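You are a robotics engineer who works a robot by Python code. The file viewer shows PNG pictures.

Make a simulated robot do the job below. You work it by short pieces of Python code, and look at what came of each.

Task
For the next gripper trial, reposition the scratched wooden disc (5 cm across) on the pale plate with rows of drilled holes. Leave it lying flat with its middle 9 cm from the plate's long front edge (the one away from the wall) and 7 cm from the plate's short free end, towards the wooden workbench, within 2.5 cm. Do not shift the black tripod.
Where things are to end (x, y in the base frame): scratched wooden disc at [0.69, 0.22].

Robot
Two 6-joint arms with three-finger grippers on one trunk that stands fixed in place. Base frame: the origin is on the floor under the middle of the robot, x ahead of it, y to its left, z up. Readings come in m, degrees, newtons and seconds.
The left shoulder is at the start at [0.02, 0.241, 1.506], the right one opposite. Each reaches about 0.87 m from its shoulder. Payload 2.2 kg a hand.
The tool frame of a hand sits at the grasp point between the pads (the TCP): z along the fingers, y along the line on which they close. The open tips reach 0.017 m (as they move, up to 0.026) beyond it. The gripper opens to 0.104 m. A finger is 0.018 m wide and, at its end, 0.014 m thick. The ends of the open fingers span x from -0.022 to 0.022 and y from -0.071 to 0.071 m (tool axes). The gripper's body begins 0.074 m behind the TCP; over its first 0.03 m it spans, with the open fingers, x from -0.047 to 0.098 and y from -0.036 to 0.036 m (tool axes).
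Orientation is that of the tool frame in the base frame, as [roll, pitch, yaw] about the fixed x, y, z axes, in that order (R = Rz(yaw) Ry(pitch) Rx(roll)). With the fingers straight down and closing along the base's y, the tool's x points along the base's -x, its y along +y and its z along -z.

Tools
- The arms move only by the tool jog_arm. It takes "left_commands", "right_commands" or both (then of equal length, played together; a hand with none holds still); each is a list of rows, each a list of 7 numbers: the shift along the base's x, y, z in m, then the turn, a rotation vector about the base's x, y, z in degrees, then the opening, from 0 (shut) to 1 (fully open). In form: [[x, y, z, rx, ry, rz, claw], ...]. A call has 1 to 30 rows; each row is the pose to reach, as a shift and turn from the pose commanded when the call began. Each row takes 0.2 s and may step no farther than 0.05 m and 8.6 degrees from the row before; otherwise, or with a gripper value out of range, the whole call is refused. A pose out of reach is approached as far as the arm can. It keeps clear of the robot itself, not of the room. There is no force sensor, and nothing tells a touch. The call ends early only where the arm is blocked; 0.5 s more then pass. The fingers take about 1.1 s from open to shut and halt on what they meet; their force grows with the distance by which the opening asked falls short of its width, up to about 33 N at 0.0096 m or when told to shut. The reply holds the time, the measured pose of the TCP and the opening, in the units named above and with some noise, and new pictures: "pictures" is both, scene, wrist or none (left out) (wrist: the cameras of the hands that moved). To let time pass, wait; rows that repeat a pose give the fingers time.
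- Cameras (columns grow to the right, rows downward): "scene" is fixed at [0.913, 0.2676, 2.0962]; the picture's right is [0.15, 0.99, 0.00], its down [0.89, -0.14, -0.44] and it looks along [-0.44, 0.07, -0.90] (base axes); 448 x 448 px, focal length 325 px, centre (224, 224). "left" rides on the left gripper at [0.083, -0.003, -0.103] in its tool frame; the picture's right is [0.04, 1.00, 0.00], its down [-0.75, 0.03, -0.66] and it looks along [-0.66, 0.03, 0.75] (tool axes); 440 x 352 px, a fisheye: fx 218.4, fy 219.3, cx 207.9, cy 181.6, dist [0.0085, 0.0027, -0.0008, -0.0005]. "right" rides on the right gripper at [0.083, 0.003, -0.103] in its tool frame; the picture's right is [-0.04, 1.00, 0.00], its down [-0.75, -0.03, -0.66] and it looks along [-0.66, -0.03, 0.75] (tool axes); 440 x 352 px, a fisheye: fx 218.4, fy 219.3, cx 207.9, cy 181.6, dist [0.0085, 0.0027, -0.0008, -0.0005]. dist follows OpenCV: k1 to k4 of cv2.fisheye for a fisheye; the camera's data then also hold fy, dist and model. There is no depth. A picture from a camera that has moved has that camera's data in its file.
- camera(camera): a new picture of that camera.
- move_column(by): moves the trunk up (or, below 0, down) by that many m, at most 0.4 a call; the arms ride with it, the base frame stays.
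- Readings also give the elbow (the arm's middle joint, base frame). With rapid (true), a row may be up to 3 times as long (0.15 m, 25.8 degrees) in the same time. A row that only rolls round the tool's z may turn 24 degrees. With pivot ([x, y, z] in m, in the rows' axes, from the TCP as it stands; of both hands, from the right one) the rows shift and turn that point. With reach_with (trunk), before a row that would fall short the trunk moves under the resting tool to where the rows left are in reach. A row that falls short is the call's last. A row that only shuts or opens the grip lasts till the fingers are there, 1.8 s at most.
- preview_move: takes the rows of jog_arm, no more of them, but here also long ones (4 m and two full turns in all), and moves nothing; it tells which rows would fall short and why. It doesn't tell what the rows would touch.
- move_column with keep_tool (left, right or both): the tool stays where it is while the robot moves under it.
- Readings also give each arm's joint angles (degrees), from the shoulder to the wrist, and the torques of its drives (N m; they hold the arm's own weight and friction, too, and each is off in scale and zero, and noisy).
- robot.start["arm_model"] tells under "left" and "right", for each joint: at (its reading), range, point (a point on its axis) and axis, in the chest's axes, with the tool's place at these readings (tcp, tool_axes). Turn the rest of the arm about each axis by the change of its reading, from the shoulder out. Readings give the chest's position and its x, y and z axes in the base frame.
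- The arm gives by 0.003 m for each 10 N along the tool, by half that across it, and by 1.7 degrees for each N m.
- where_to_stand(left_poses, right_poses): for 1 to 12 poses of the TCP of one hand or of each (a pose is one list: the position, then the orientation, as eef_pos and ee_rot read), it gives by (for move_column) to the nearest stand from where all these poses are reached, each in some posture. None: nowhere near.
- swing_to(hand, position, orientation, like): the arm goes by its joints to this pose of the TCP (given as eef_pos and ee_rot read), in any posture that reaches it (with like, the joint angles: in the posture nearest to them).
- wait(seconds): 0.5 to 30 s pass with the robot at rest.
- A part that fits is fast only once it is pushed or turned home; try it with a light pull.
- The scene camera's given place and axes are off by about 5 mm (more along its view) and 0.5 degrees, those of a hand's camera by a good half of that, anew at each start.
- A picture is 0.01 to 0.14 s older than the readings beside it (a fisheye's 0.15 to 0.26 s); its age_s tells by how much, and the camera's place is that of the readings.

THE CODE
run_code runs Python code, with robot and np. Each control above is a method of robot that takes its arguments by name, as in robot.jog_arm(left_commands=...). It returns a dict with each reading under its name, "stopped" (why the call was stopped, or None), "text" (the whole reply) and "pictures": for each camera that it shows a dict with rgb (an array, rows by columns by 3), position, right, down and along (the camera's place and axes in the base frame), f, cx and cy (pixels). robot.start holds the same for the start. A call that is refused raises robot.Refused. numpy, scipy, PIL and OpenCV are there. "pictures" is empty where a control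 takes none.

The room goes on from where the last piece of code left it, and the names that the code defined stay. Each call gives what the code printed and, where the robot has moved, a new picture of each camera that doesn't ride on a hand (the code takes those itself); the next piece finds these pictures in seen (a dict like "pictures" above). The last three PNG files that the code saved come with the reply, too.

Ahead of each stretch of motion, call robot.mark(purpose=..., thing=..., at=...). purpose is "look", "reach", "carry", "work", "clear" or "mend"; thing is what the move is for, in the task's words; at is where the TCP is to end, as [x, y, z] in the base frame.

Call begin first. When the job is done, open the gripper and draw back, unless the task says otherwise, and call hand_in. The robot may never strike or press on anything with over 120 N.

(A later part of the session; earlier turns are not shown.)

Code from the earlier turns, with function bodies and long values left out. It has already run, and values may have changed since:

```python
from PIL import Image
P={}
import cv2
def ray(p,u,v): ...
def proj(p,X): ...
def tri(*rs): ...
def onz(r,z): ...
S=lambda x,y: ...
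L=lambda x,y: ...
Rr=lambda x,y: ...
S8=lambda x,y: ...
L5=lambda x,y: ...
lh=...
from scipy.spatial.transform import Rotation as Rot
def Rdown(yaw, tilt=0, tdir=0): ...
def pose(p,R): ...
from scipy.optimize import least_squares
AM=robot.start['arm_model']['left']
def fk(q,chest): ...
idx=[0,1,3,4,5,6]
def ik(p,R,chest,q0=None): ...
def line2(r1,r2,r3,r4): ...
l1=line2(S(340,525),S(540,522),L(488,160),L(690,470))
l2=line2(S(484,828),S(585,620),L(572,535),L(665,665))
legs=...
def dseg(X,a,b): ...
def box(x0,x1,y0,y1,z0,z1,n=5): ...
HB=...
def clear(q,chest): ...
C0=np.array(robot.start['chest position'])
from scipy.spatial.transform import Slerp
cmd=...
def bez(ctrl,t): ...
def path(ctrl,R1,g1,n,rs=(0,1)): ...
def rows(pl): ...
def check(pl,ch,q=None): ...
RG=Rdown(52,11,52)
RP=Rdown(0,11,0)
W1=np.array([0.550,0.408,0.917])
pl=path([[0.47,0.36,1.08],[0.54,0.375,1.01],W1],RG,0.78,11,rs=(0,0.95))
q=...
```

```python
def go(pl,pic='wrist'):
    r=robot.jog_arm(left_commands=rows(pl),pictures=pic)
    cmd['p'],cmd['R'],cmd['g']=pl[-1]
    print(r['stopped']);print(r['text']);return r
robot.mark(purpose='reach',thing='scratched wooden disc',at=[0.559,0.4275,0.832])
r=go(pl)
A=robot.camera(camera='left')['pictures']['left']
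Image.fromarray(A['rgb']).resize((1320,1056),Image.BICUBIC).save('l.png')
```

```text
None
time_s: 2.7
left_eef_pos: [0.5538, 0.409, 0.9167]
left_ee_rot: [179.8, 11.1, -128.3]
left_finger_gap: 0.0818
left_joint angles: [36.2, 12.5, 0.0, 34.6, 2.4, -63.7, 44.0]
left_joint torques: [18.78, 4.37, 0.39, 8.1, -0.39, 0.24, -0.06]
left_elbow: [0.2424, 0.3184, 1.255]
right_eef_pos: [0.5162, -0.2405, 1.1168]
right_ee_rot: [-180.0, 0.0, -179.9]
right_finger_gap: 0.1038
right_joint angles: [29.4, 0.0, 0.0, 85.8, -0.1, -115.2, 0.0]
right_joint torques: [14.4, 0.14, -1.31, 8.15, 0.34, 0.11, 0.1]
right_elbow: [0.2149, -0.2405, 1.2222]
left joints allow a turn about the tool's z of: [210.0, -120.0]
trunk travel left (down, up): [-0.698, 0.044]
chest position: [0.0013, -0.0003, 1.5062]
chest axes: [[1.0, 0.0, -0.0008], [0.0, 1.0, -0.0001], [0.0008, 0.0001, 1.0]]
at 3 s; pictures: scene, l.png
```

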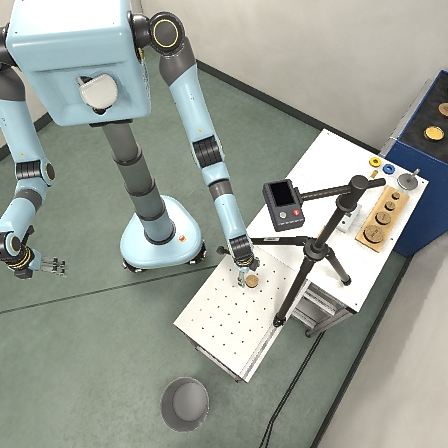

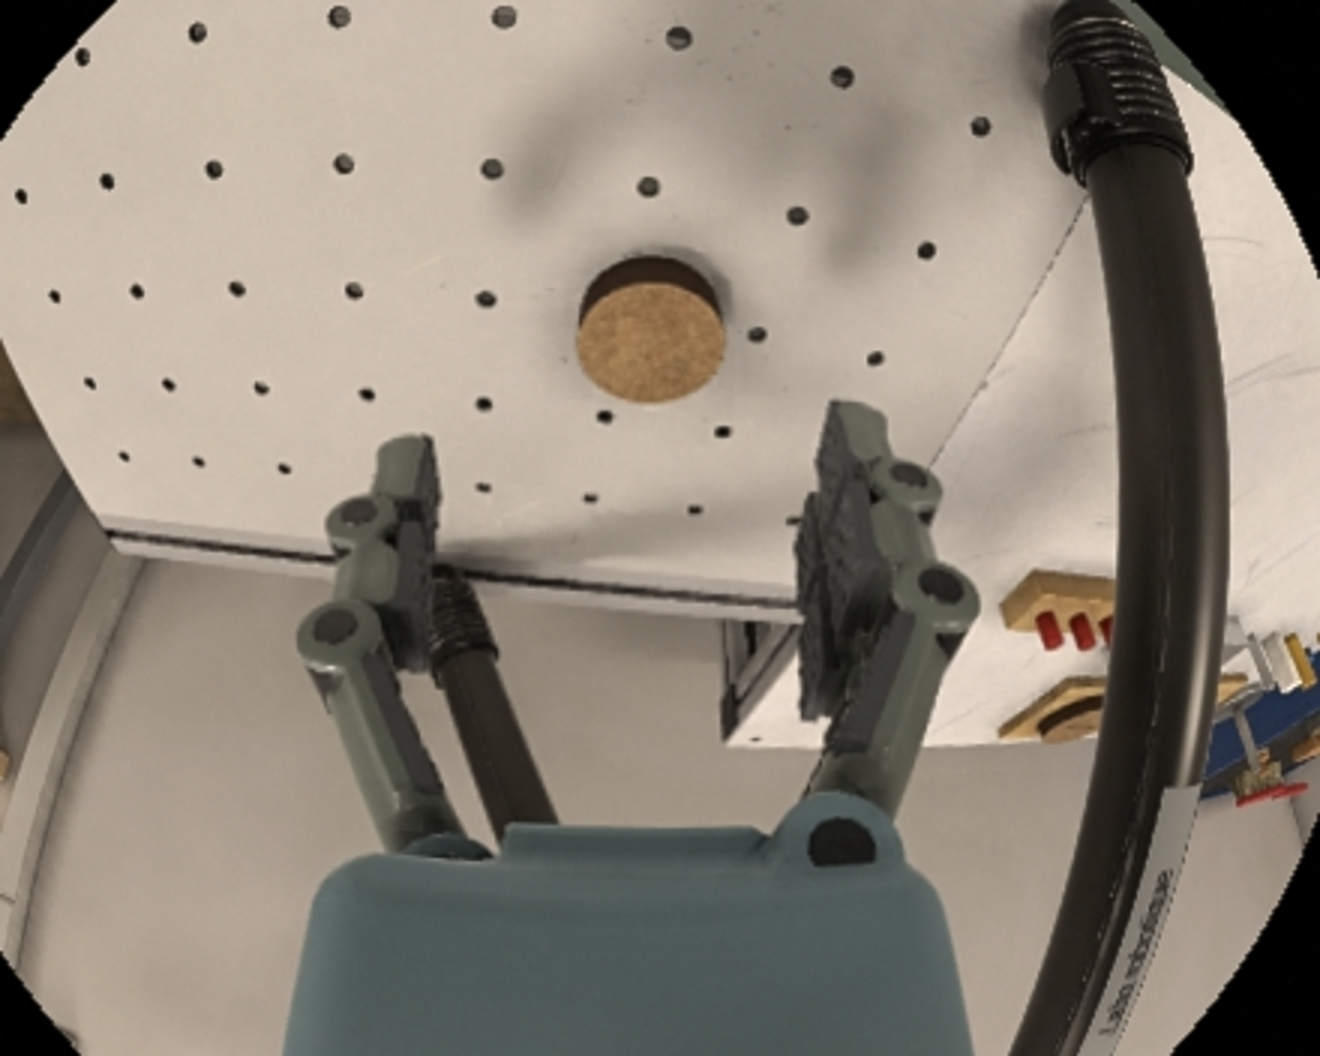

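```python
r=robot.move_column(by=-0.27,keep_tool='left')
print(r['stopped']);print(r['text'])
rb=robot.camera(camera='left');B=rb['pictures']['left']
print({k:v for k,v in B.items() if k!='rgb'})
Image.fromarray(B['rgb']).resize((1320,1056),Image.BICUBIC).save('l.png')
```

```text
None
time_s: 7.2
left_eef_pos: [0.5523, 0.4089, 0.9185]
left_ee_rot: [179.9, 11.1, -127.9]
left_finger_gap: 0.0818
left_joint angles: [37.3, 19.9, 0.0, 85.7, 9.5, -113.4, 46.2]
left_joint torques: [18.25, 5.3, 0.4, 7.35, -0.38, 0.37, -0.05]
left_elbow: [0.24, 0.3557, 0.989]
right_eef_pos: [0.5113, -0.2406, 0.8315]
right_ee_rot: [179.8, -1.8, -180.0]
right_finger_gap: 0.1038
right_joint angles: [29.5, 0.1, 0.0, 86.3, 0.2, -115.0, 0.1]
right_joint torques: [13.36, -1.04, -0.91, 8.02, 0.17, 0.18, 0.12]
right_elbow: [0.2158, -0.2406, 0.944]
trunk travel left (down, up): [-0.428, 0.314]
chest position: [0.0127, -0.0007, 1.237]
chest axes: [[0.9991, 0.0, -0.0428], [0.0, 1.0, -0.0001], [0.0428, 0.0001, 0.9991]]
{'position': array([0.4941, 0.3266, 1.0033]), 'right': array([-0.8134,  0.5816, -0.007 ]), 'down': array([0.3528, 0.5029, 0.7891]), 'along': array([ 0.4624,  0.6394, -0.6143]), 'f': 218.4, 'cx': 207.9, 'cy': 181.6, 'fy': 219.3, 'dist': array([ 0.0085,  0.0027, -0.0008, -0.0005]), 'model': 'fisheye', 'age_s': 0.171}
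at 7 s; pictures: scene, l.png
```

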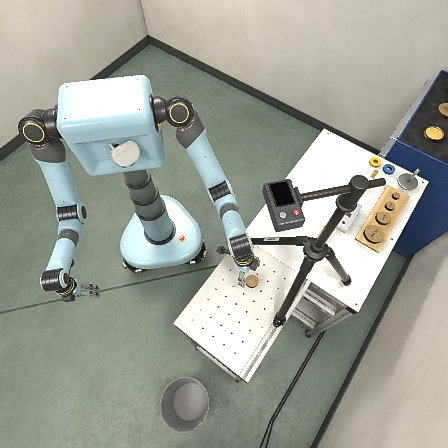

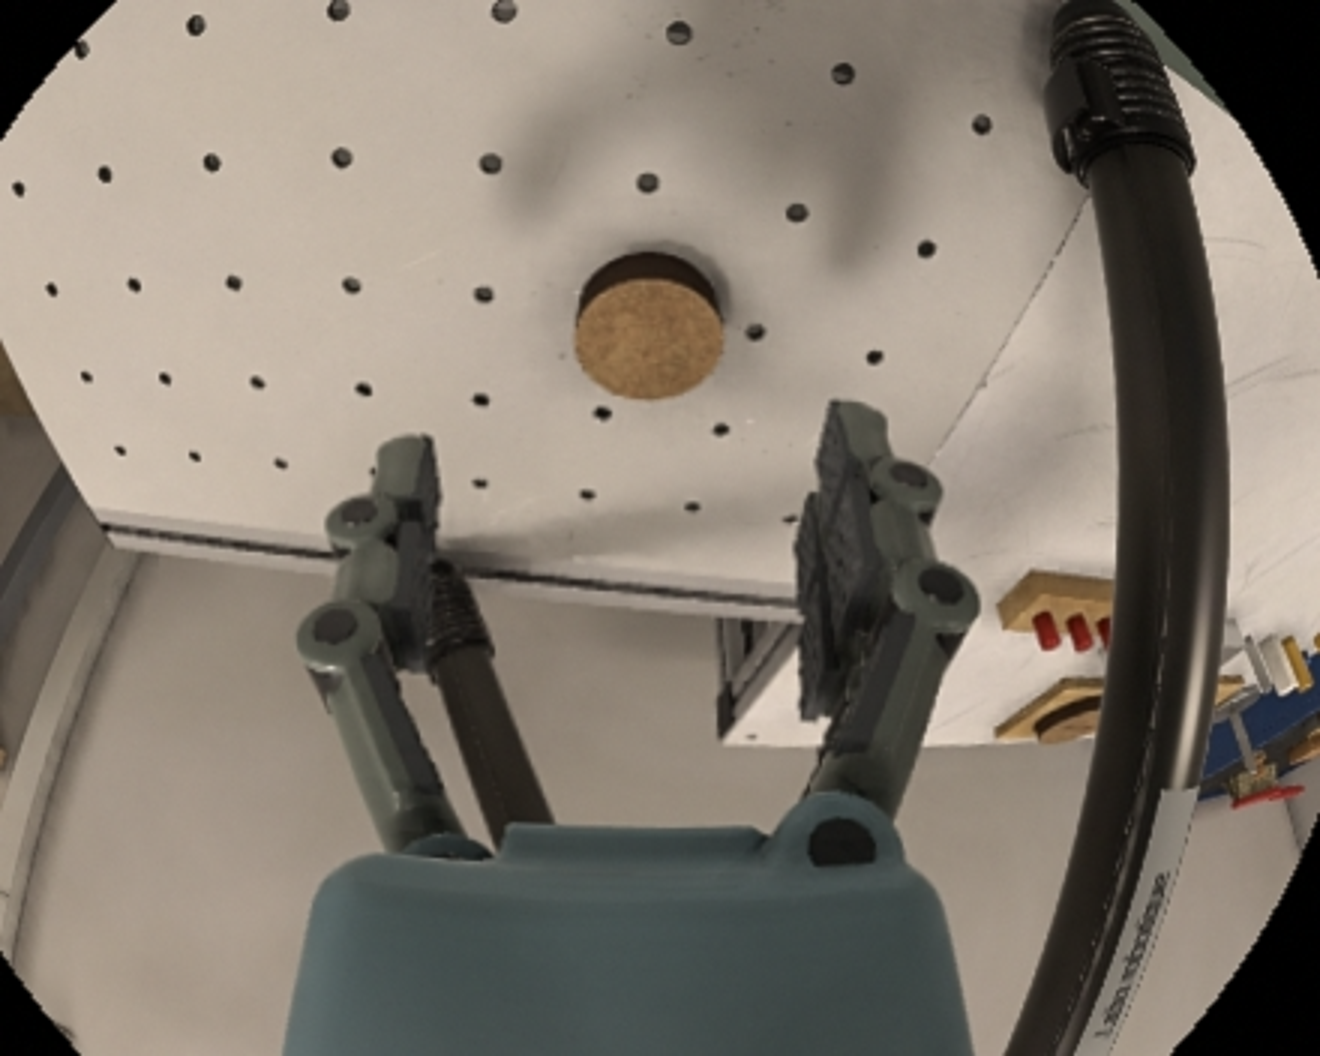

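```python
B3=lambda x,y: ray(B,x/3-.5,y/3-.5)
bh={(0,0):(982,124),(0,1):(843,73),(0,2):(679,33),(0,3):(504,10),(0,4):(339,9),(0,5):(196,25),
(1,0):(927,249),(1,1):(797,212),(1,2):(647,182),(1,3):(490,163),(1,4):(342,157),(1,5):(211,162),(1,6):(105,174),(1,7):(18,188),
(2,0):(875,357),(2,1):(755,331),(2,3):(484,294),(2,4):(351,285),(2,5):(234,283),(2,6):(134,285),(2,7):(52,290),
(3,1):(721,429),(3,2):(603,413),(3,3):(481,400),(3,4):(364,389),(3,5):(258,382),(3,6):(165,378),(3,7):(86,377),
(4,1):(692,507),(4,2):(587,494),(4,3):(480,483),(4,5):(280,464),(4,6):(195,456),(4,7):(120,451)}
def G(x,j,i):
    a=x[3];u=np.array([np.cos(a),np.sin(a),0]);v=np.array([-np.sin(a),np.cos(a),0])
    return x[:3]+0.05*(i*u+j*v)
def cam2(p,w):
    Rw=Rot.from_rotvec(w).as_matrix();q=dict(p)
    for k in('right','down','along'): q[k]=Rw@p[k]
    return q
def f(x):
    c=cam2(B,[x[4],x[5],0])
    return np.concatenate([proj(c,G(x,*k))-(np.array(v)/3-.5) for k,v in bh.items()])
s=least_squares(f,[.426,.426,.801,-np.pi/4,0,0]);print(s.x.round(4),np.degrees(s.x[3:]).round(2),np.std(s.fun))
Bc=cam2(B,[s.x[4],s.x[5],0]);zp=s.x[2]
B3c=lambda x,y: ray(Bc,x/3-.5,y/3-.5)
for k,v in list(bh.items())[::4]:
    if k in lh: print(k,tri(B3(*v),L5(*lh[k])))
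def circ(pts):
    pts=np.array(pts)[:,:2];s=least_squares(lambda x:np.linalg.norm(pts-x[:2],axis=1)-x[2],[*pts.mean(0),.025]);return s.x.round(4)
top=[(575,338),(649,279),(723,337),(648,399),(597,296),(702,297),(596,381),(701,380)]
for h in (0.012,0.014,0.016,0.018,0.02):
    print(h,circ([onz(B3c(*q),zp+h) for q in top]),onz(B3c(649,279),zp+h))
print('bottom near',onz(B3c(650,252),zp))
print(tri(B3(649,340),L5(688,602),S8(696,407)))
print([robot.camera(camera='scene')['left_eef_pos'] for i in range(5)] if 'left_eef_pos' in rb else rb.keys())
Image.fromarray(B['rgb']).crop((176,70,256,150)).resize((960,960),Image.BICUBIC).save('l.png')
```

```text
[ 4.276e-01  4.273e-01  7.985e-01 -7.841e-01  5.000e-04  1.100e-03] [-4.493e+01  3.000e-02  6.000e-02] 0.15512836369995572
(0, 4) (array([0.5644, 0.2877, 0.8095]), [0.001, 0.001])
(1, 2) (array([0.5324, 0.3898, 0.8036]), [0.0008, 0.0008])
(2, 3) (array([0.6008, 0.3899, 0.8052]), [0.0002, 0.0002])
(3, 4) (array([0.6688, 0.3897, 0.806 ]), [0.0001, 0.0001])
(4, 6) (array([0.7722, 0.3557, 0.8059]), [0.0006, 0.0006])
0.012 [0.5649 0.4379 0.0258] [0.5504 0.4168 0.8105]
0.014 [0.5641 0.4367 0.0255] [0.5498 0.4158 0.8125]
0.016 [0.5634 0.4355 0.0253] [0.5492 0.4149 0.8145]
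0.018 [0.5626 0.4344 0.025 ] [0.5486 0.414  0.8165]
0.02 [0.5619 0.4333 0.0247] [0.5481 0.413  0.8185]
bottom near [0.5476 0.4138 0.7985]
(array([0.5608, 0.432 , 0.8189]), [0.0005, 0.0018, 0.0015])
dict_keys(['stopped', 'text', 'taken', 'pictures'])
at 7 s; pictures: l.png
```

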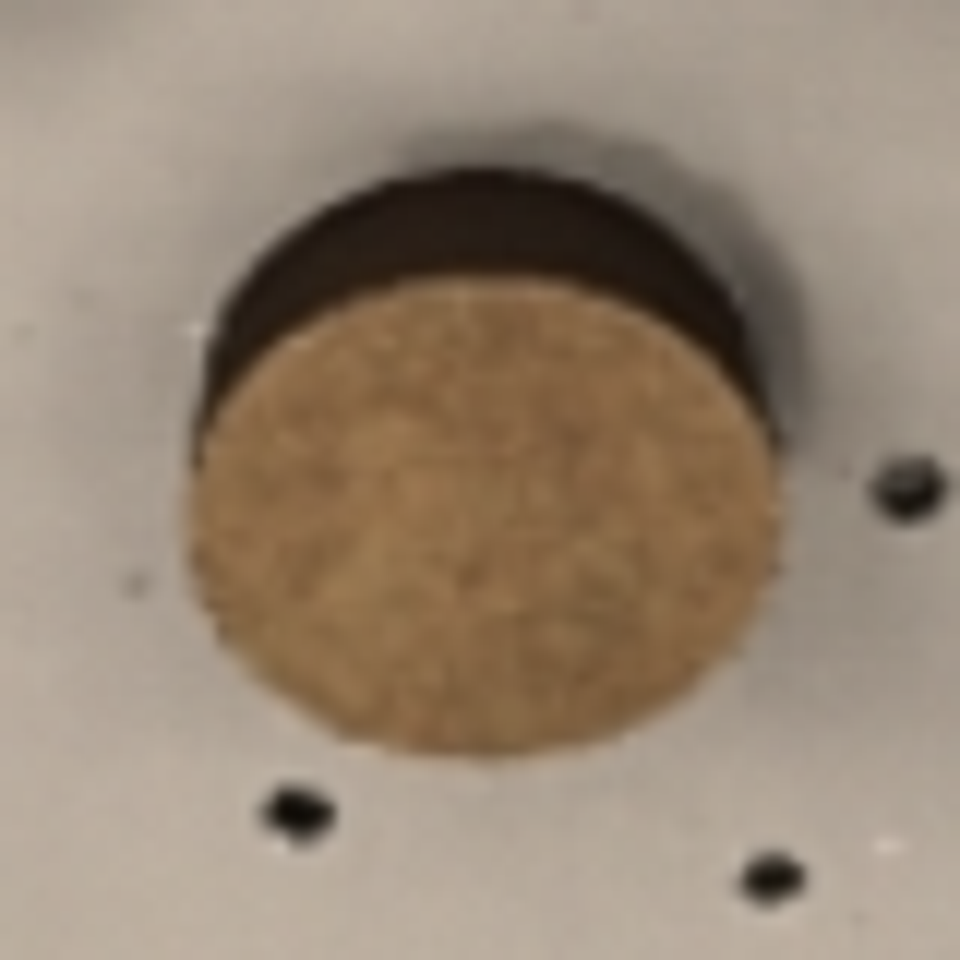

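```python
cmd['p']=np.array([0.5528,0.409,0.9178])
GP=np.array([0.5597,0.430,0.833])
pl=path([[0.558,0.427,0.885],GP],RG,0.72,6)
robot.mark(purpose='reach',thing='scratched wooden disc',at=GP.tolist())
r=go(pl,'none')
Cc=robot.camera(camera='left')['pictures']['left']
print(Cc['position'])
Image.fromarray(Cc['rgb']).resize((1320,1056),Image.BICUBIC).save('l.png')
```

```text
None
time_s: 9.0
left_eef_pos: [0.5585, 0.4295, 0.8325]
left_ee_rot: [179.7, 10.8, -127.9]
left_finger_gap: 0.0747
left_joint angles: [33.8, 20.0, 0.0, 74.8, 9.6, -99.5, 44.9]
left_joint torques: [18.84, 7.09, 0.3, 7.94, -0.27, 0.29, -0.07]
left_elbow: [0.2262, 0.3578, 0.9774]
right_eef_pos: [0.5112, -0.2406, 0.831]
right_ee_rot: [179.8, -1.8, -180.0]
right_finger_gap: 0.1038
right_joint angles: [29.5, 0.0, 0.0, 86.3, 0.2, -115.0, 0.1]
right_joint torques: [13.52, -0.58, -1.12, 8.03, 0.32, 0.13, 0.08]
right_elbow: [0.2151, -0.2407, 0.9446]
left joints allow a turn about the tool's z of: [210.0, -120.0]
trunk travel left (down, up): [-0.428, 0.314]
chest position: [0.0128, -0.0009, 1.237]
chest axes: [[0.9991, 0.0, -0.0429], [0.0, 1.0, 0.0], [0.0429, 0.0, 0.9991]]
[0.4994 0.3484 0.918 ]
at 9 s; pictures: scene, l.png
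```

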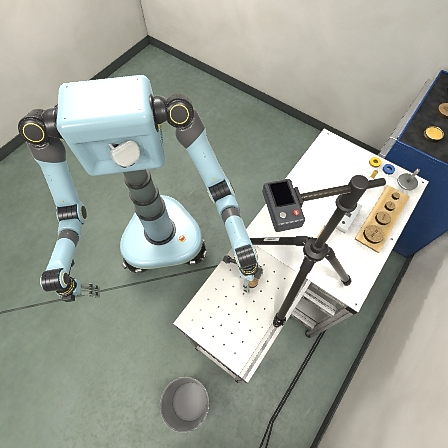

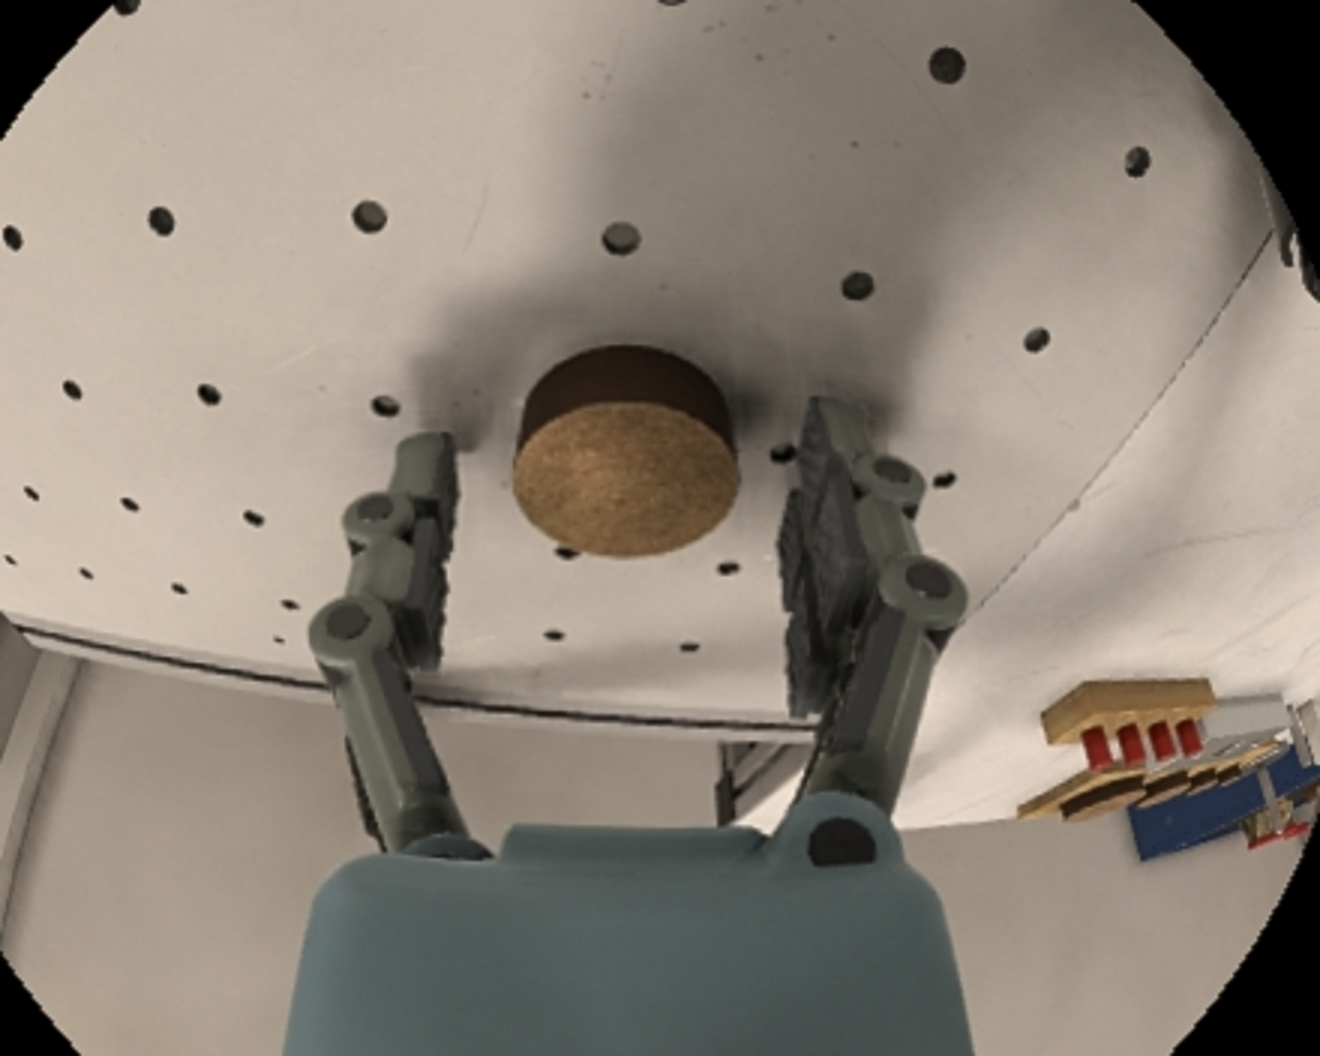

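```python
r=go([(cmd['p'],cmd['R'],0.37)],'none')
D=robot.camera(camera='left')['pictures']['left']
Image.fromarray(D['rgb']).resize((1320,1056),Image.BICUBIC).save('l.png')
```

```text
None
time_s: 10.0
left_eef_pos: [0.558, 0.4303, 0.8331]
left_ee_rot: [-179.9, 11.2, -127.8]
left_finger_gap: 0.0497
left_joint angles: [33.6, 20.2, 0.0, 75.2, 9.9, -99.2, 45.1]
left_joint torques: [18.44, 6.25, 0.41, 7.8, -0.4, 0.27, -0.06]
left_elbow: [0.2242, 0.3599, 0.9735]
right_eef_pos: [0.5116, -0.2405, 0.8296]
right_ee_rot: [179.8, -1.8, -180.0]
right_finger_gap: 0.1038
right_joint angles: [29.5, 0.0, 0.0, 86.3, 0.2, -115.0, 0.1]
right_joint torques: [13.59, -0.47, -1.09, 8.19, 0.29, 0.1, 0.05]
right_elbow: [0.2151, -0.2407, 0.9446]
left joints allow a turn about the tool's z of: [210.0, -120.0]
trunk travel left (down, up): [-0.428, 0.314]
chest position: [0.0128, -0.0009, 1.237]
chest axes: [[0.9991, 0.0, -0.0429], [0.0, 1.0, 0.0], [0.0429, 0.0, 0.9991]]
at 10 s; pictures: scene, l.png
```

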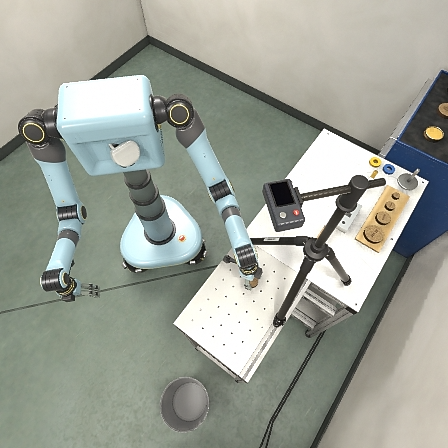

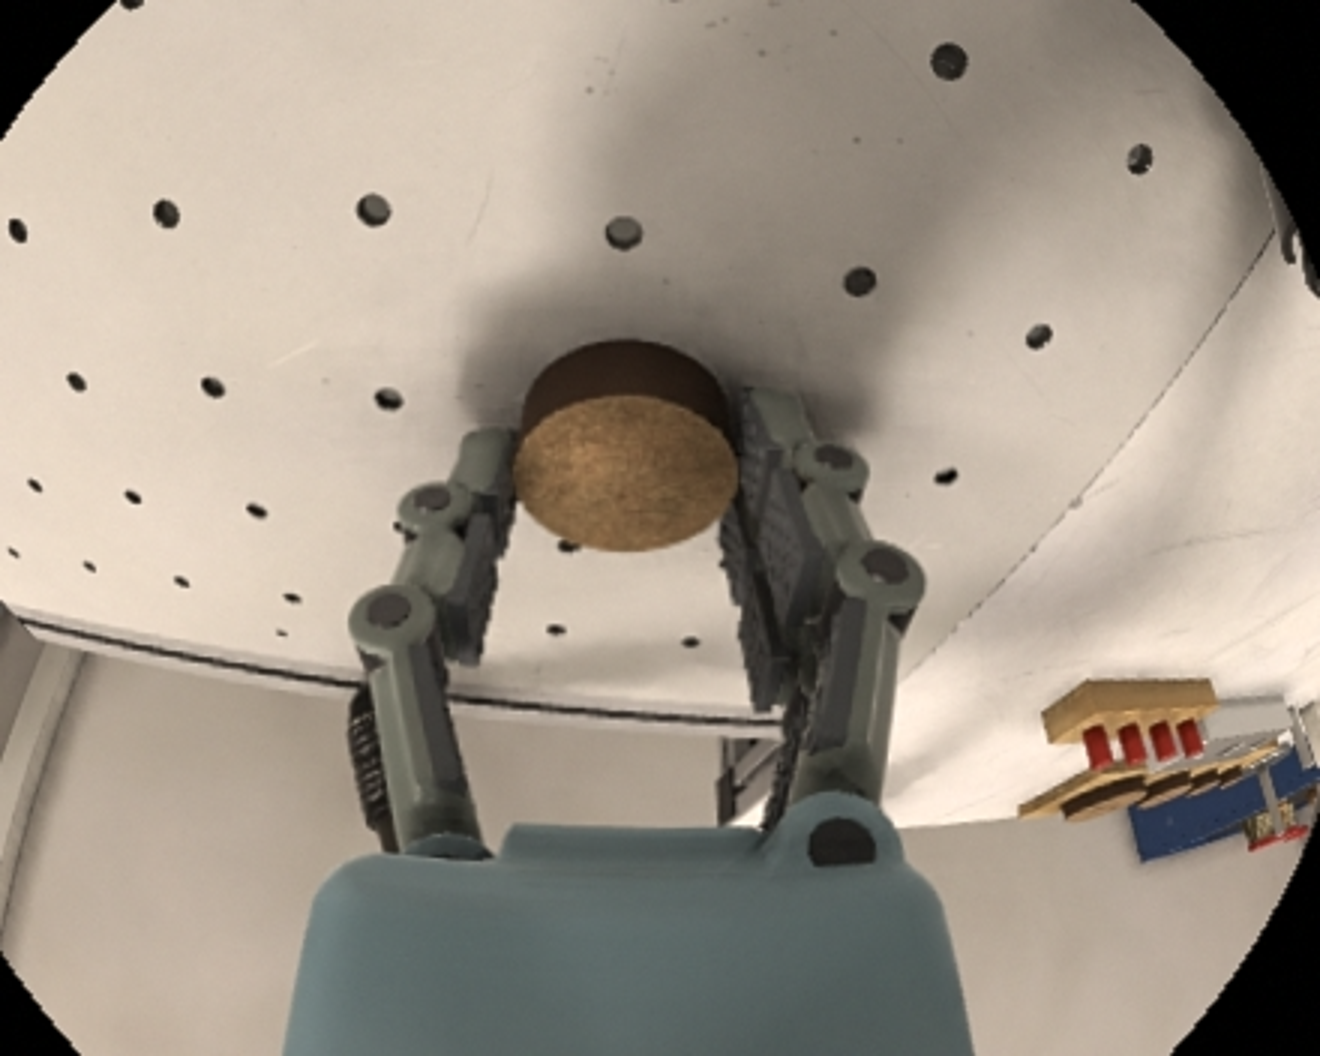

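```python
PP=np.array([0.687,0.219,0.833])
pl=path([GP+[0,0,0.07],PP+[0,0,0.07],PP],RP,0.37,15,rs=(0.1,0.9))
q=check(pl,np.array([0.0128,-0.0009,1.237]))
pv=robot.preview_move(left_commands=rows(pl))['text'];print(pv)
if 'every row is in reach' in pv:
    robot.mark(purpose='carry',thing='scratched wooden disc',at=PP.tolist())
    r=go(pl,'none')
    E=robot.camera(camera='left')['pictures']['left']
    Image.fromarray(E['rgb']).resize((1320,1056),Image.BICUBIC).save('l.png')
```

```text
[0.56  0.429 0.839] step 0.006 0.0 [  32.   20.    0.   75.   10. -100.   45.] 0.0 0.035 0.04
[0.562 0.426 0.848] step 0.009 0.0 [  32.   20.    0.   76.   10. -101.   45.] 0.0 0.036 0.046
[0.566 0.419 0.858] step 0.013 2.4 [  33.   19.    0.   77.    9. -102.   43.] 0.0 0.04 0.054
[0.574 0.407 0.868] step 0.018 4.5 [  34.   18.    0.   77.    9. -103.   38.] 0.0 0.05 0.065
[0.585 0.388 0.876] step 0.023 5.1 [  36.   16.    0.   76.    7. -104.   34.] 0.0 0.067 0.079
[0.599 0.365 0.882] step 0.028 5.4 [  38.   13.    0.   74.    5. -104.   29.] 0.0 0.09 0.095
[0.615 0.338 0.885] step 0.031 5.7 [  41.   10.    0.   72.    3. -102.   24.] 0.0 0.119 0.114
[0.632 0.311 0.885] step 0.033 5.7 [  43.    6.    0.   67.    1. -100.   19.] 0.0 0.139 0.133
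[0.648 0.284 0.882] step 0.031 5.7 [ 46.   4.   0.  62.  -0. -98.  15.] 0.0 0.149 0.151
[0.662 0.261 0.876] step 0.028 5.4 [ 48.   1.   0.  57.  -1. -94.  11.] 0.0 0.162 0.167
[0.673 0.242 0.868] step 0.023 5.1 [ 50.  -0.   0.  51.  -2. -91.   7.] 0.0 0.174 0.179
[0.68  0.23  0.858] step 0.018 4.5 [ 52.  -1.   0.  46.  -1. -87.   3.] 0.0 0.183 0.186
[0.685 0.223 0.848] step 0.013 2.4 [ 53.  -2.   0.  42.  -1. -84.   1.] 0.0 0.188 0.19
[0.687 0.22  0.839] step 0.009 0.0 [ 54.  -2.   0.  39.  -1. -82.   2.] 0.0 0.189 0.192
[0.687 0.219 0.833] step 0.006 0.0 [ 54.  -2.   0.  37.  -1. -81.   2.] 0.0 0.189 0.191
every row is in reach
None
time_s: 13.6
left_eef_pos: [0.6877, 0.2181, 0.8338]
left_ee_rot: [-179.9, 11.0, 180.0]
left_finger_gap: 0.0497
left_joint angles: [57.4, -2.1, 0.0, 36.6, -1.4, -80.5, 1.6]
left_joint torques: [22.91, -0.46, 0.39, 8.04, -0.15, 0.08, -0.06]
left_elbow: [0.3278, 0.2286, 1.0647]
right_eef_pos: [0.5117, -0.2405, 0.8295]
right_ee_rot: [179.8, -1.8, -180.0]
right_finger_gap: 0.1038
right_joint angles: [29.5, 0.0, 0.0, 86.3, 0.2, -114.9, 0.1]
right_joint torques: [13.73, -0.1, -1.13, 8.23, 0.24, 0.11, 0.1]
right_elbow: [0.2151, -0.2407, 0.9446]
left joints allow a turn about the tool's z of: [170.0, -170.0]
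trunk travel left (down, up): [-0.428, 0.314]
chest position: [0.0129, -0.0009, 1.237]
chest axes: [[0.9991, 0.0, -0.043], [0.0, 1.0, 0.0], [0.043, 0.0, 0.9991]]
at 14 s; pictures: scene, l.png
```

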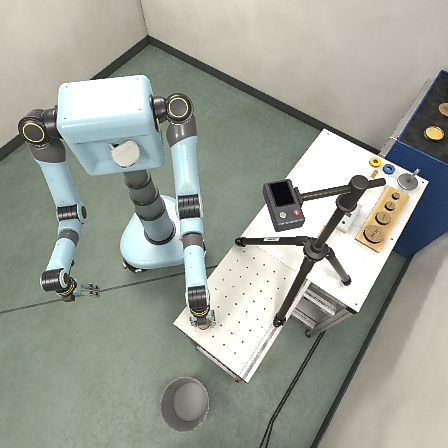

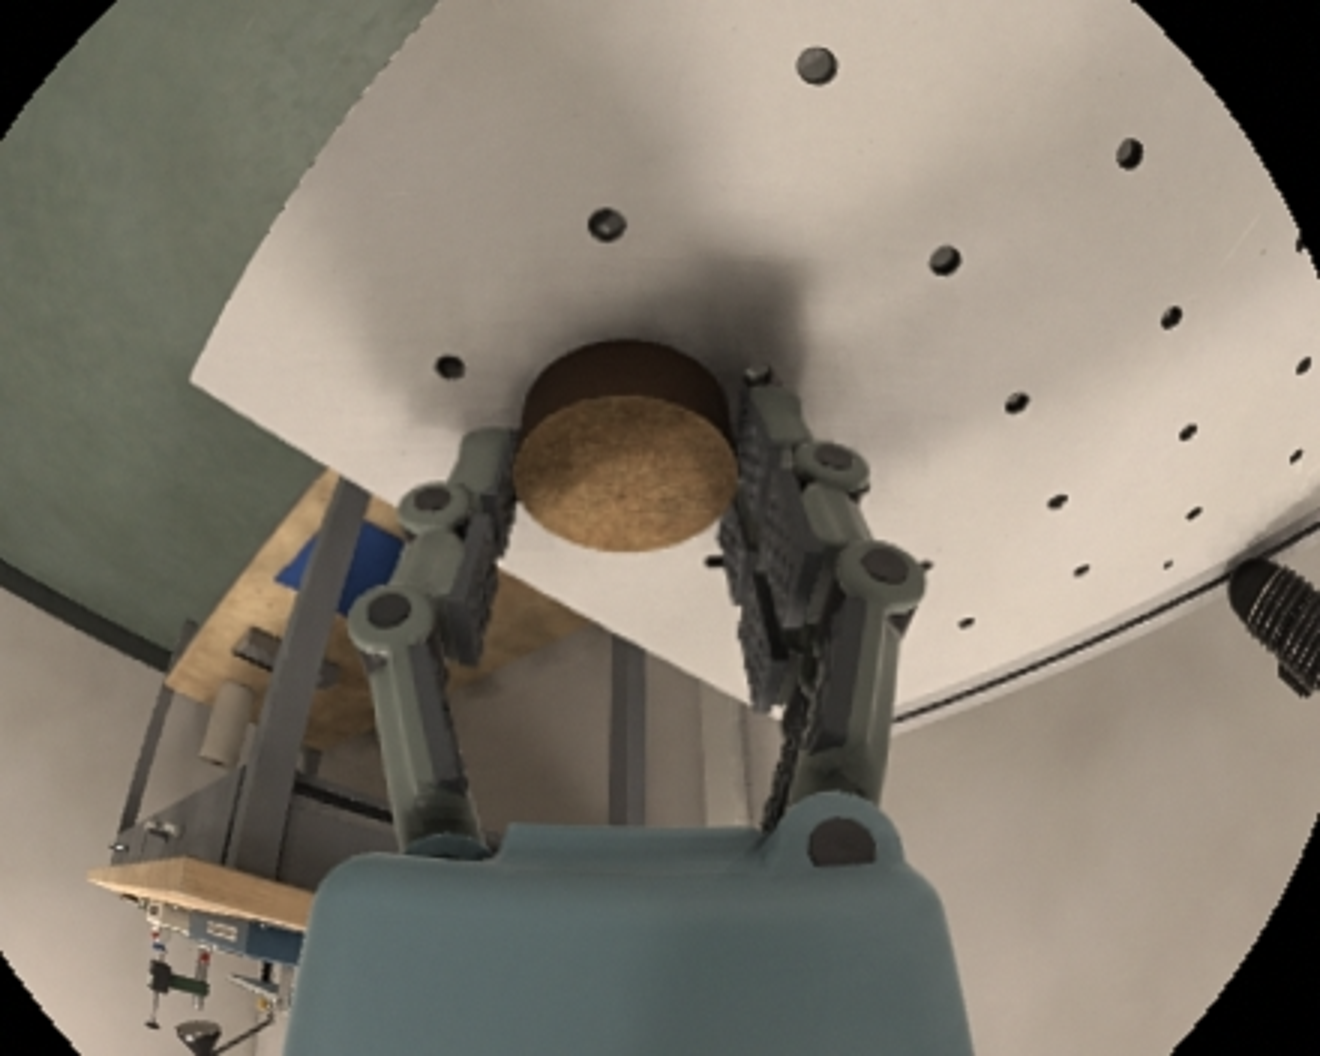

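```python
E3=lambda x,y: ray(E,x/3-.5,y/3-.5)
c0=onz(E3(190,379),.8);a=onz(E3(437,2),.8);b=onz(E3(746,700),.8)
u=(a-c0)/np.linalg.norm(a-c0);v=(b-c0)/np.linalg.norm(b-c0)
top=[(514,470),(626,395),(738,468),(626,551)]
c=circ([onz(E3(*q),.819) for q in top]);print(c0,u,v,c)
d=np.r_[c[:2],.8]-c0
print('from front edge',abs(np.cross(d,u)[2]),'from free end',abs(np.cross(d,v)[2]))
print('hole spacing',np.linalg.norm(onz(E3(606,224),.8)-onz(E3(450,367),.8)),np.linalg.norm(onz(E3(606,224),.8)-onz(E3(817,65),.8)))
```

```text
[0.6756 0.1066 0.8   ] [-0.71026648  0.7039329   0.        ] [0.70480659 0.70939952 0.        ] [0.6923 0.219  0.0246]
from front edge 0.09158963207555822 from free end 0.0673732881988702
hole spacing 0.049214835161768 0.04914397216343022
at 14 s; pictures: none, as the robot has not moved
```

```python
END=np.array([0.61,0.219,0.95])
robot.mark(purpose='clear',thing='scratched wooden disc',at=END.tolist())
cmd['g']=0.75
pl=[(cmd['p'],cmd['R'],0.75)]+path([PP+[-0.005,0,0.08],END],RP,1.0,7)
pv=robot.preview_move(left_commands=rows(pl))['text'];print(pv)
if 'every row is in reach' in pv:
    r=go(pl,'none')
    F=robot.camera(camera='left')['pictures']['left']
    Image.fromarray(F['rgb']).resize((1320,1056),Image.BICUBIC).save('l.png')
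    Sn=robot.camera(camera='scene')['pictures']['scene']
    two=np.hstack([P['scene']['rgb'][110:398,160:448],Sn['rgb'][110:398,160:448]])
    Image.fromarray(two).resize((1728,864),Image.LANCZOS).save('s.png')
```

```text
every row is in reach
None
time_s: 16.3
left_eef_pos: [0.6105, 0.2176, 0.9494]
left_ee_rot: [-180.0, 11.2, -180.0]
left_finger_gap: 0.1016
left_joint angles: [45.7, -3.1, 0.0, 80.5, -2.8, -112.5, 0.5]
left_joint torques: [20.71, -0.7, 0.38, 7.65, -0.23, 0.42, -0.04]
left_elbow: [0.2862, 0.2229, 1.0074]
right_eef_pos: [0.5118, -0.2405, 0.8295]
right_ee_rot: [179.8, -1.8, -180.0]
right_finger_gap: 0.1038
right_joint angles: [29.5, 0.1, 0.0, 86.3, 0.2, -114.9, 0.1]
right_joint torques: [13.44, -1.06, -1.05, 8.27, 0.24, 0.12, 0.11]
right_elbow: [0.2151, -0.2407, 0.9446]
left joints allow a turn about the tool's z of: [170.0, -170.0]
trunk travel left (down, up): [-0.428, 0.314]
chest position: [0.0129, -0.0009, 1.237]
chest axes: [[0.9991, 0.0, -0.0431], [0.0, 1.0, 0.0], [0.0431, 0.0, 0.9991]]
at 16 s; pictures: scene, l.png, s.png
```

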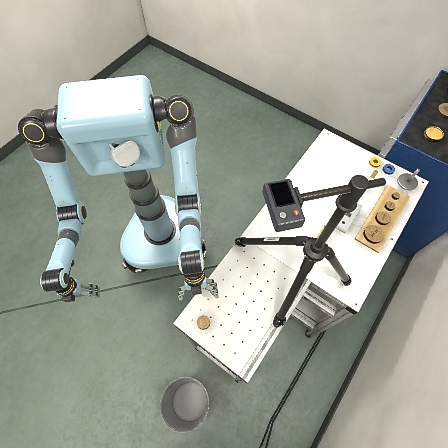

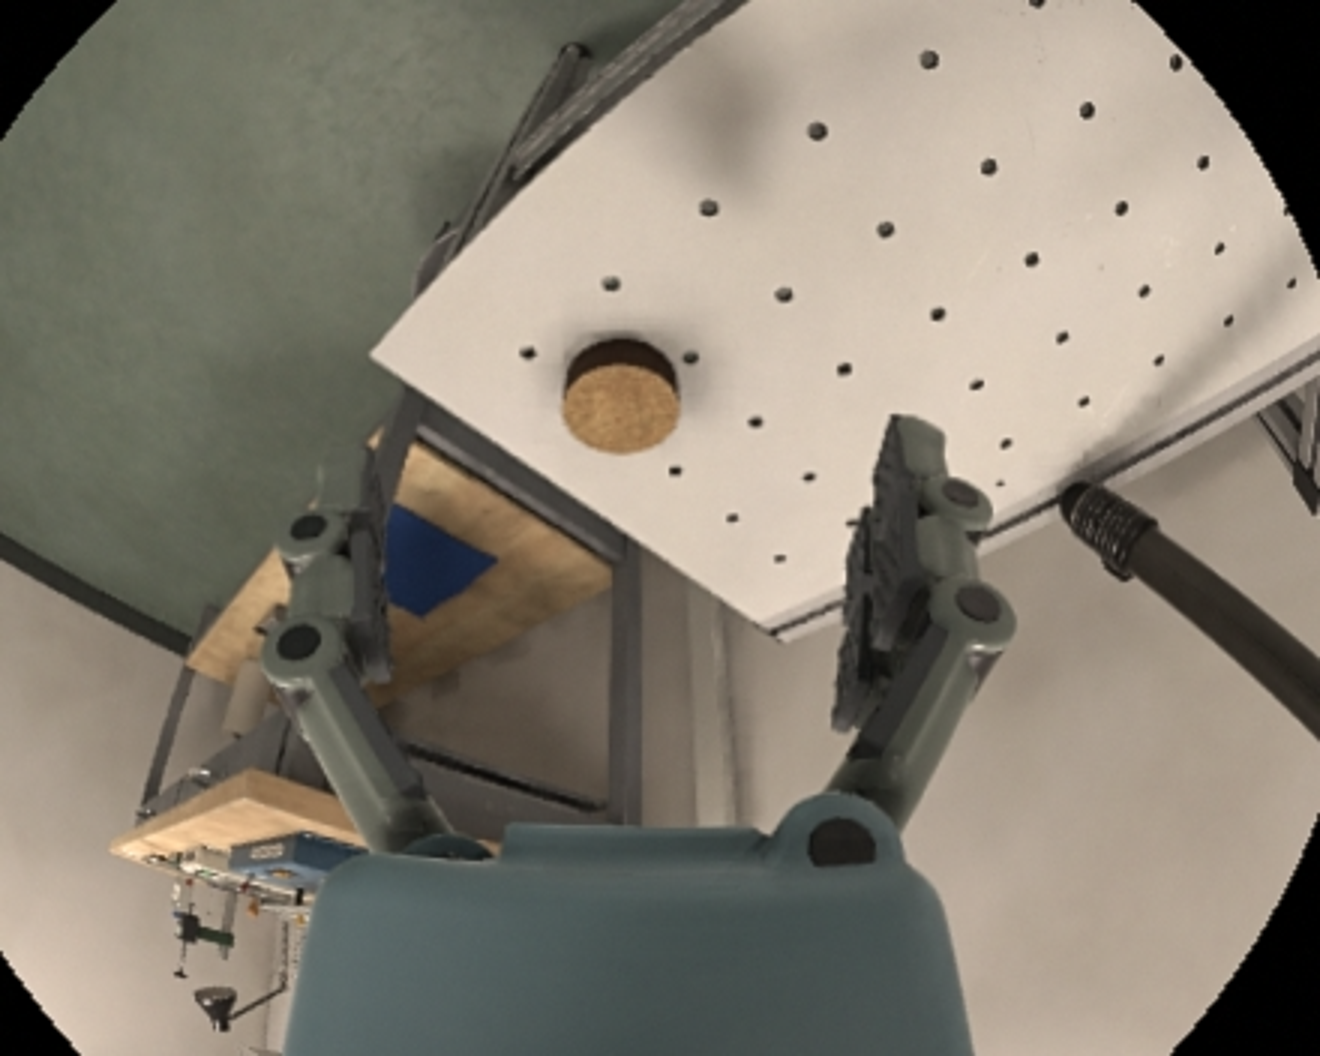

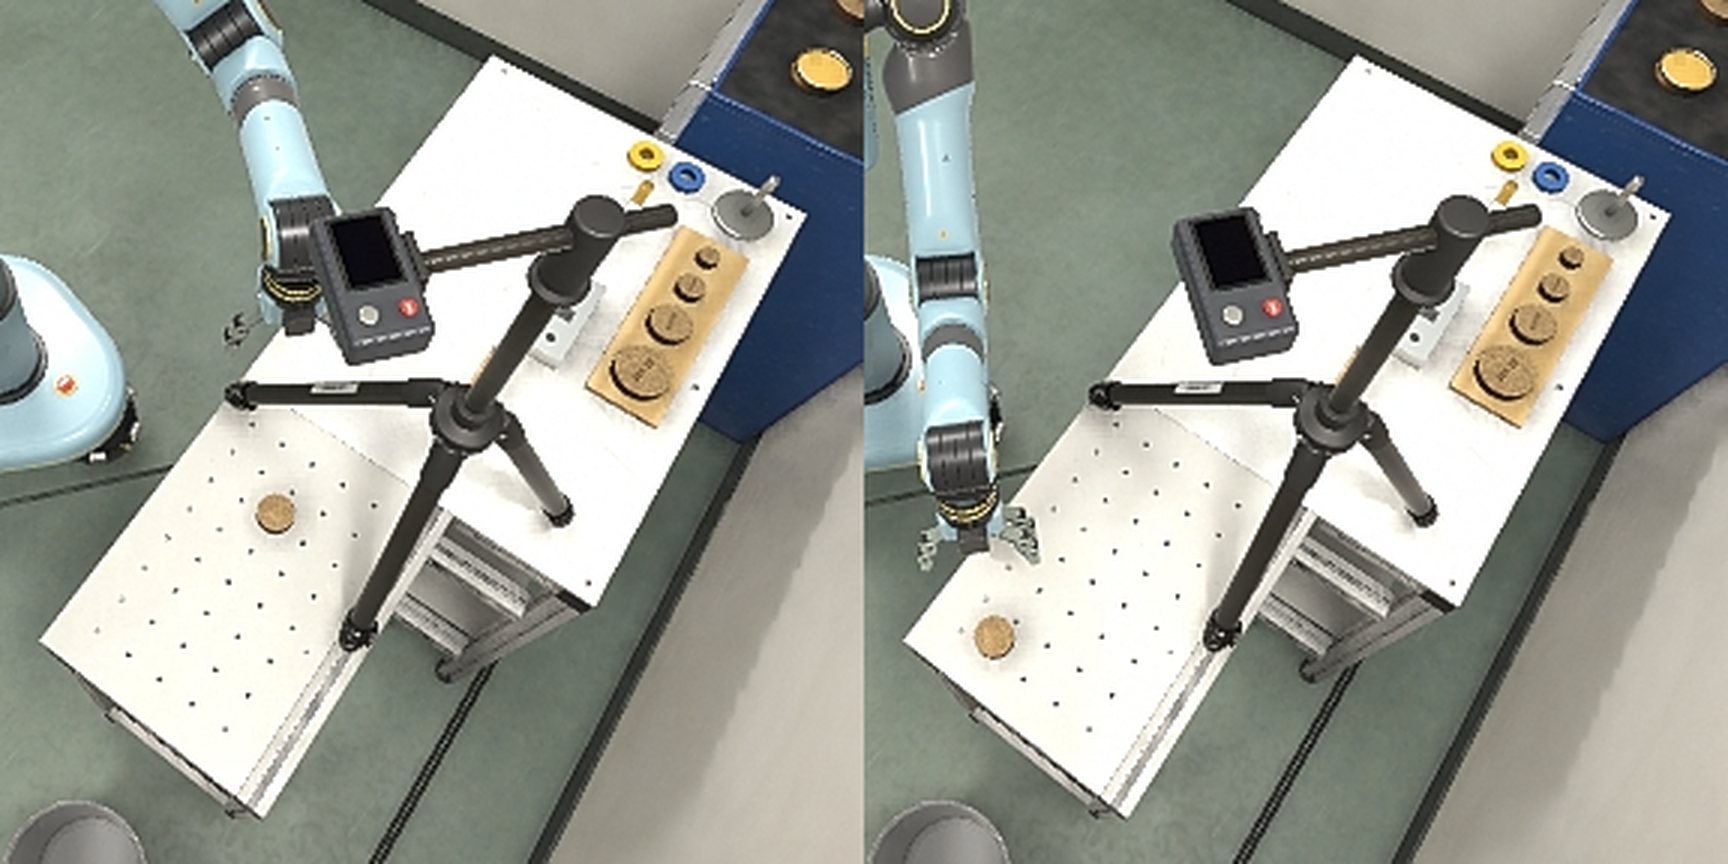

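```python
F3=lambda x,y: ray(F,x/3-.5,y/3-.5)
c0=onz(F3(369,354),.8);a=onz(F3(748,2),.8);b=onz(F3(762,627),.8)
u=(a-c0)/np.linalg.norm(a-c0);v=(b-c0)/np.linalg.norm(b-c0)
c=circ([onz(F3(*q),.819) for q in [(562,407),(621,362),(680,407),(620,454)]]);d=np.r_[c[:2],.8]-c0
print(c,'front',abs(np.cross(d,u)[2]),'end',abs(np.cross(d,v)[2]))
print('scene',onz(ray(Sn,160+(994-864)/3-.5,110+636/3-.5),.819))
g0=cv2.cvtColor(P['scene']['rgb'],cv2.COLOR_RGB2GRAY);g1=cv2.cvtColor(Sn['rgb'],cv2.COLOR_RGB2GRAY)
for nm,(x,y) in dict(foot1=(240,242),foot2=(278,322),foot3=(346,281),top=(359,182)).items():
    m=cv2.matchTemplate(g1[y-12:y+13,x-12:x+13],g0[y-7:y+8,x-7:x+8],cv2.TM_CCOEFF_NORMED);print(nm,np.array(cv2.minMaxLoc(m)[3])-5,round(float(m.max()),3))
```

```text
[0.6927 0.218  0.0255] front 0.09234909754588105 end 0.0696466941136143
scene [0.6913 0.2198 0.819 ]
foot1 [0 0] 0.985
foot2 [0 0] 0.995
foot3 [0 0] 0.999
top [0 0] 0.999
at 16 s; pictures: none, as the robot has not moved
```

Request:
hand_in()

```text
Handed in.
```

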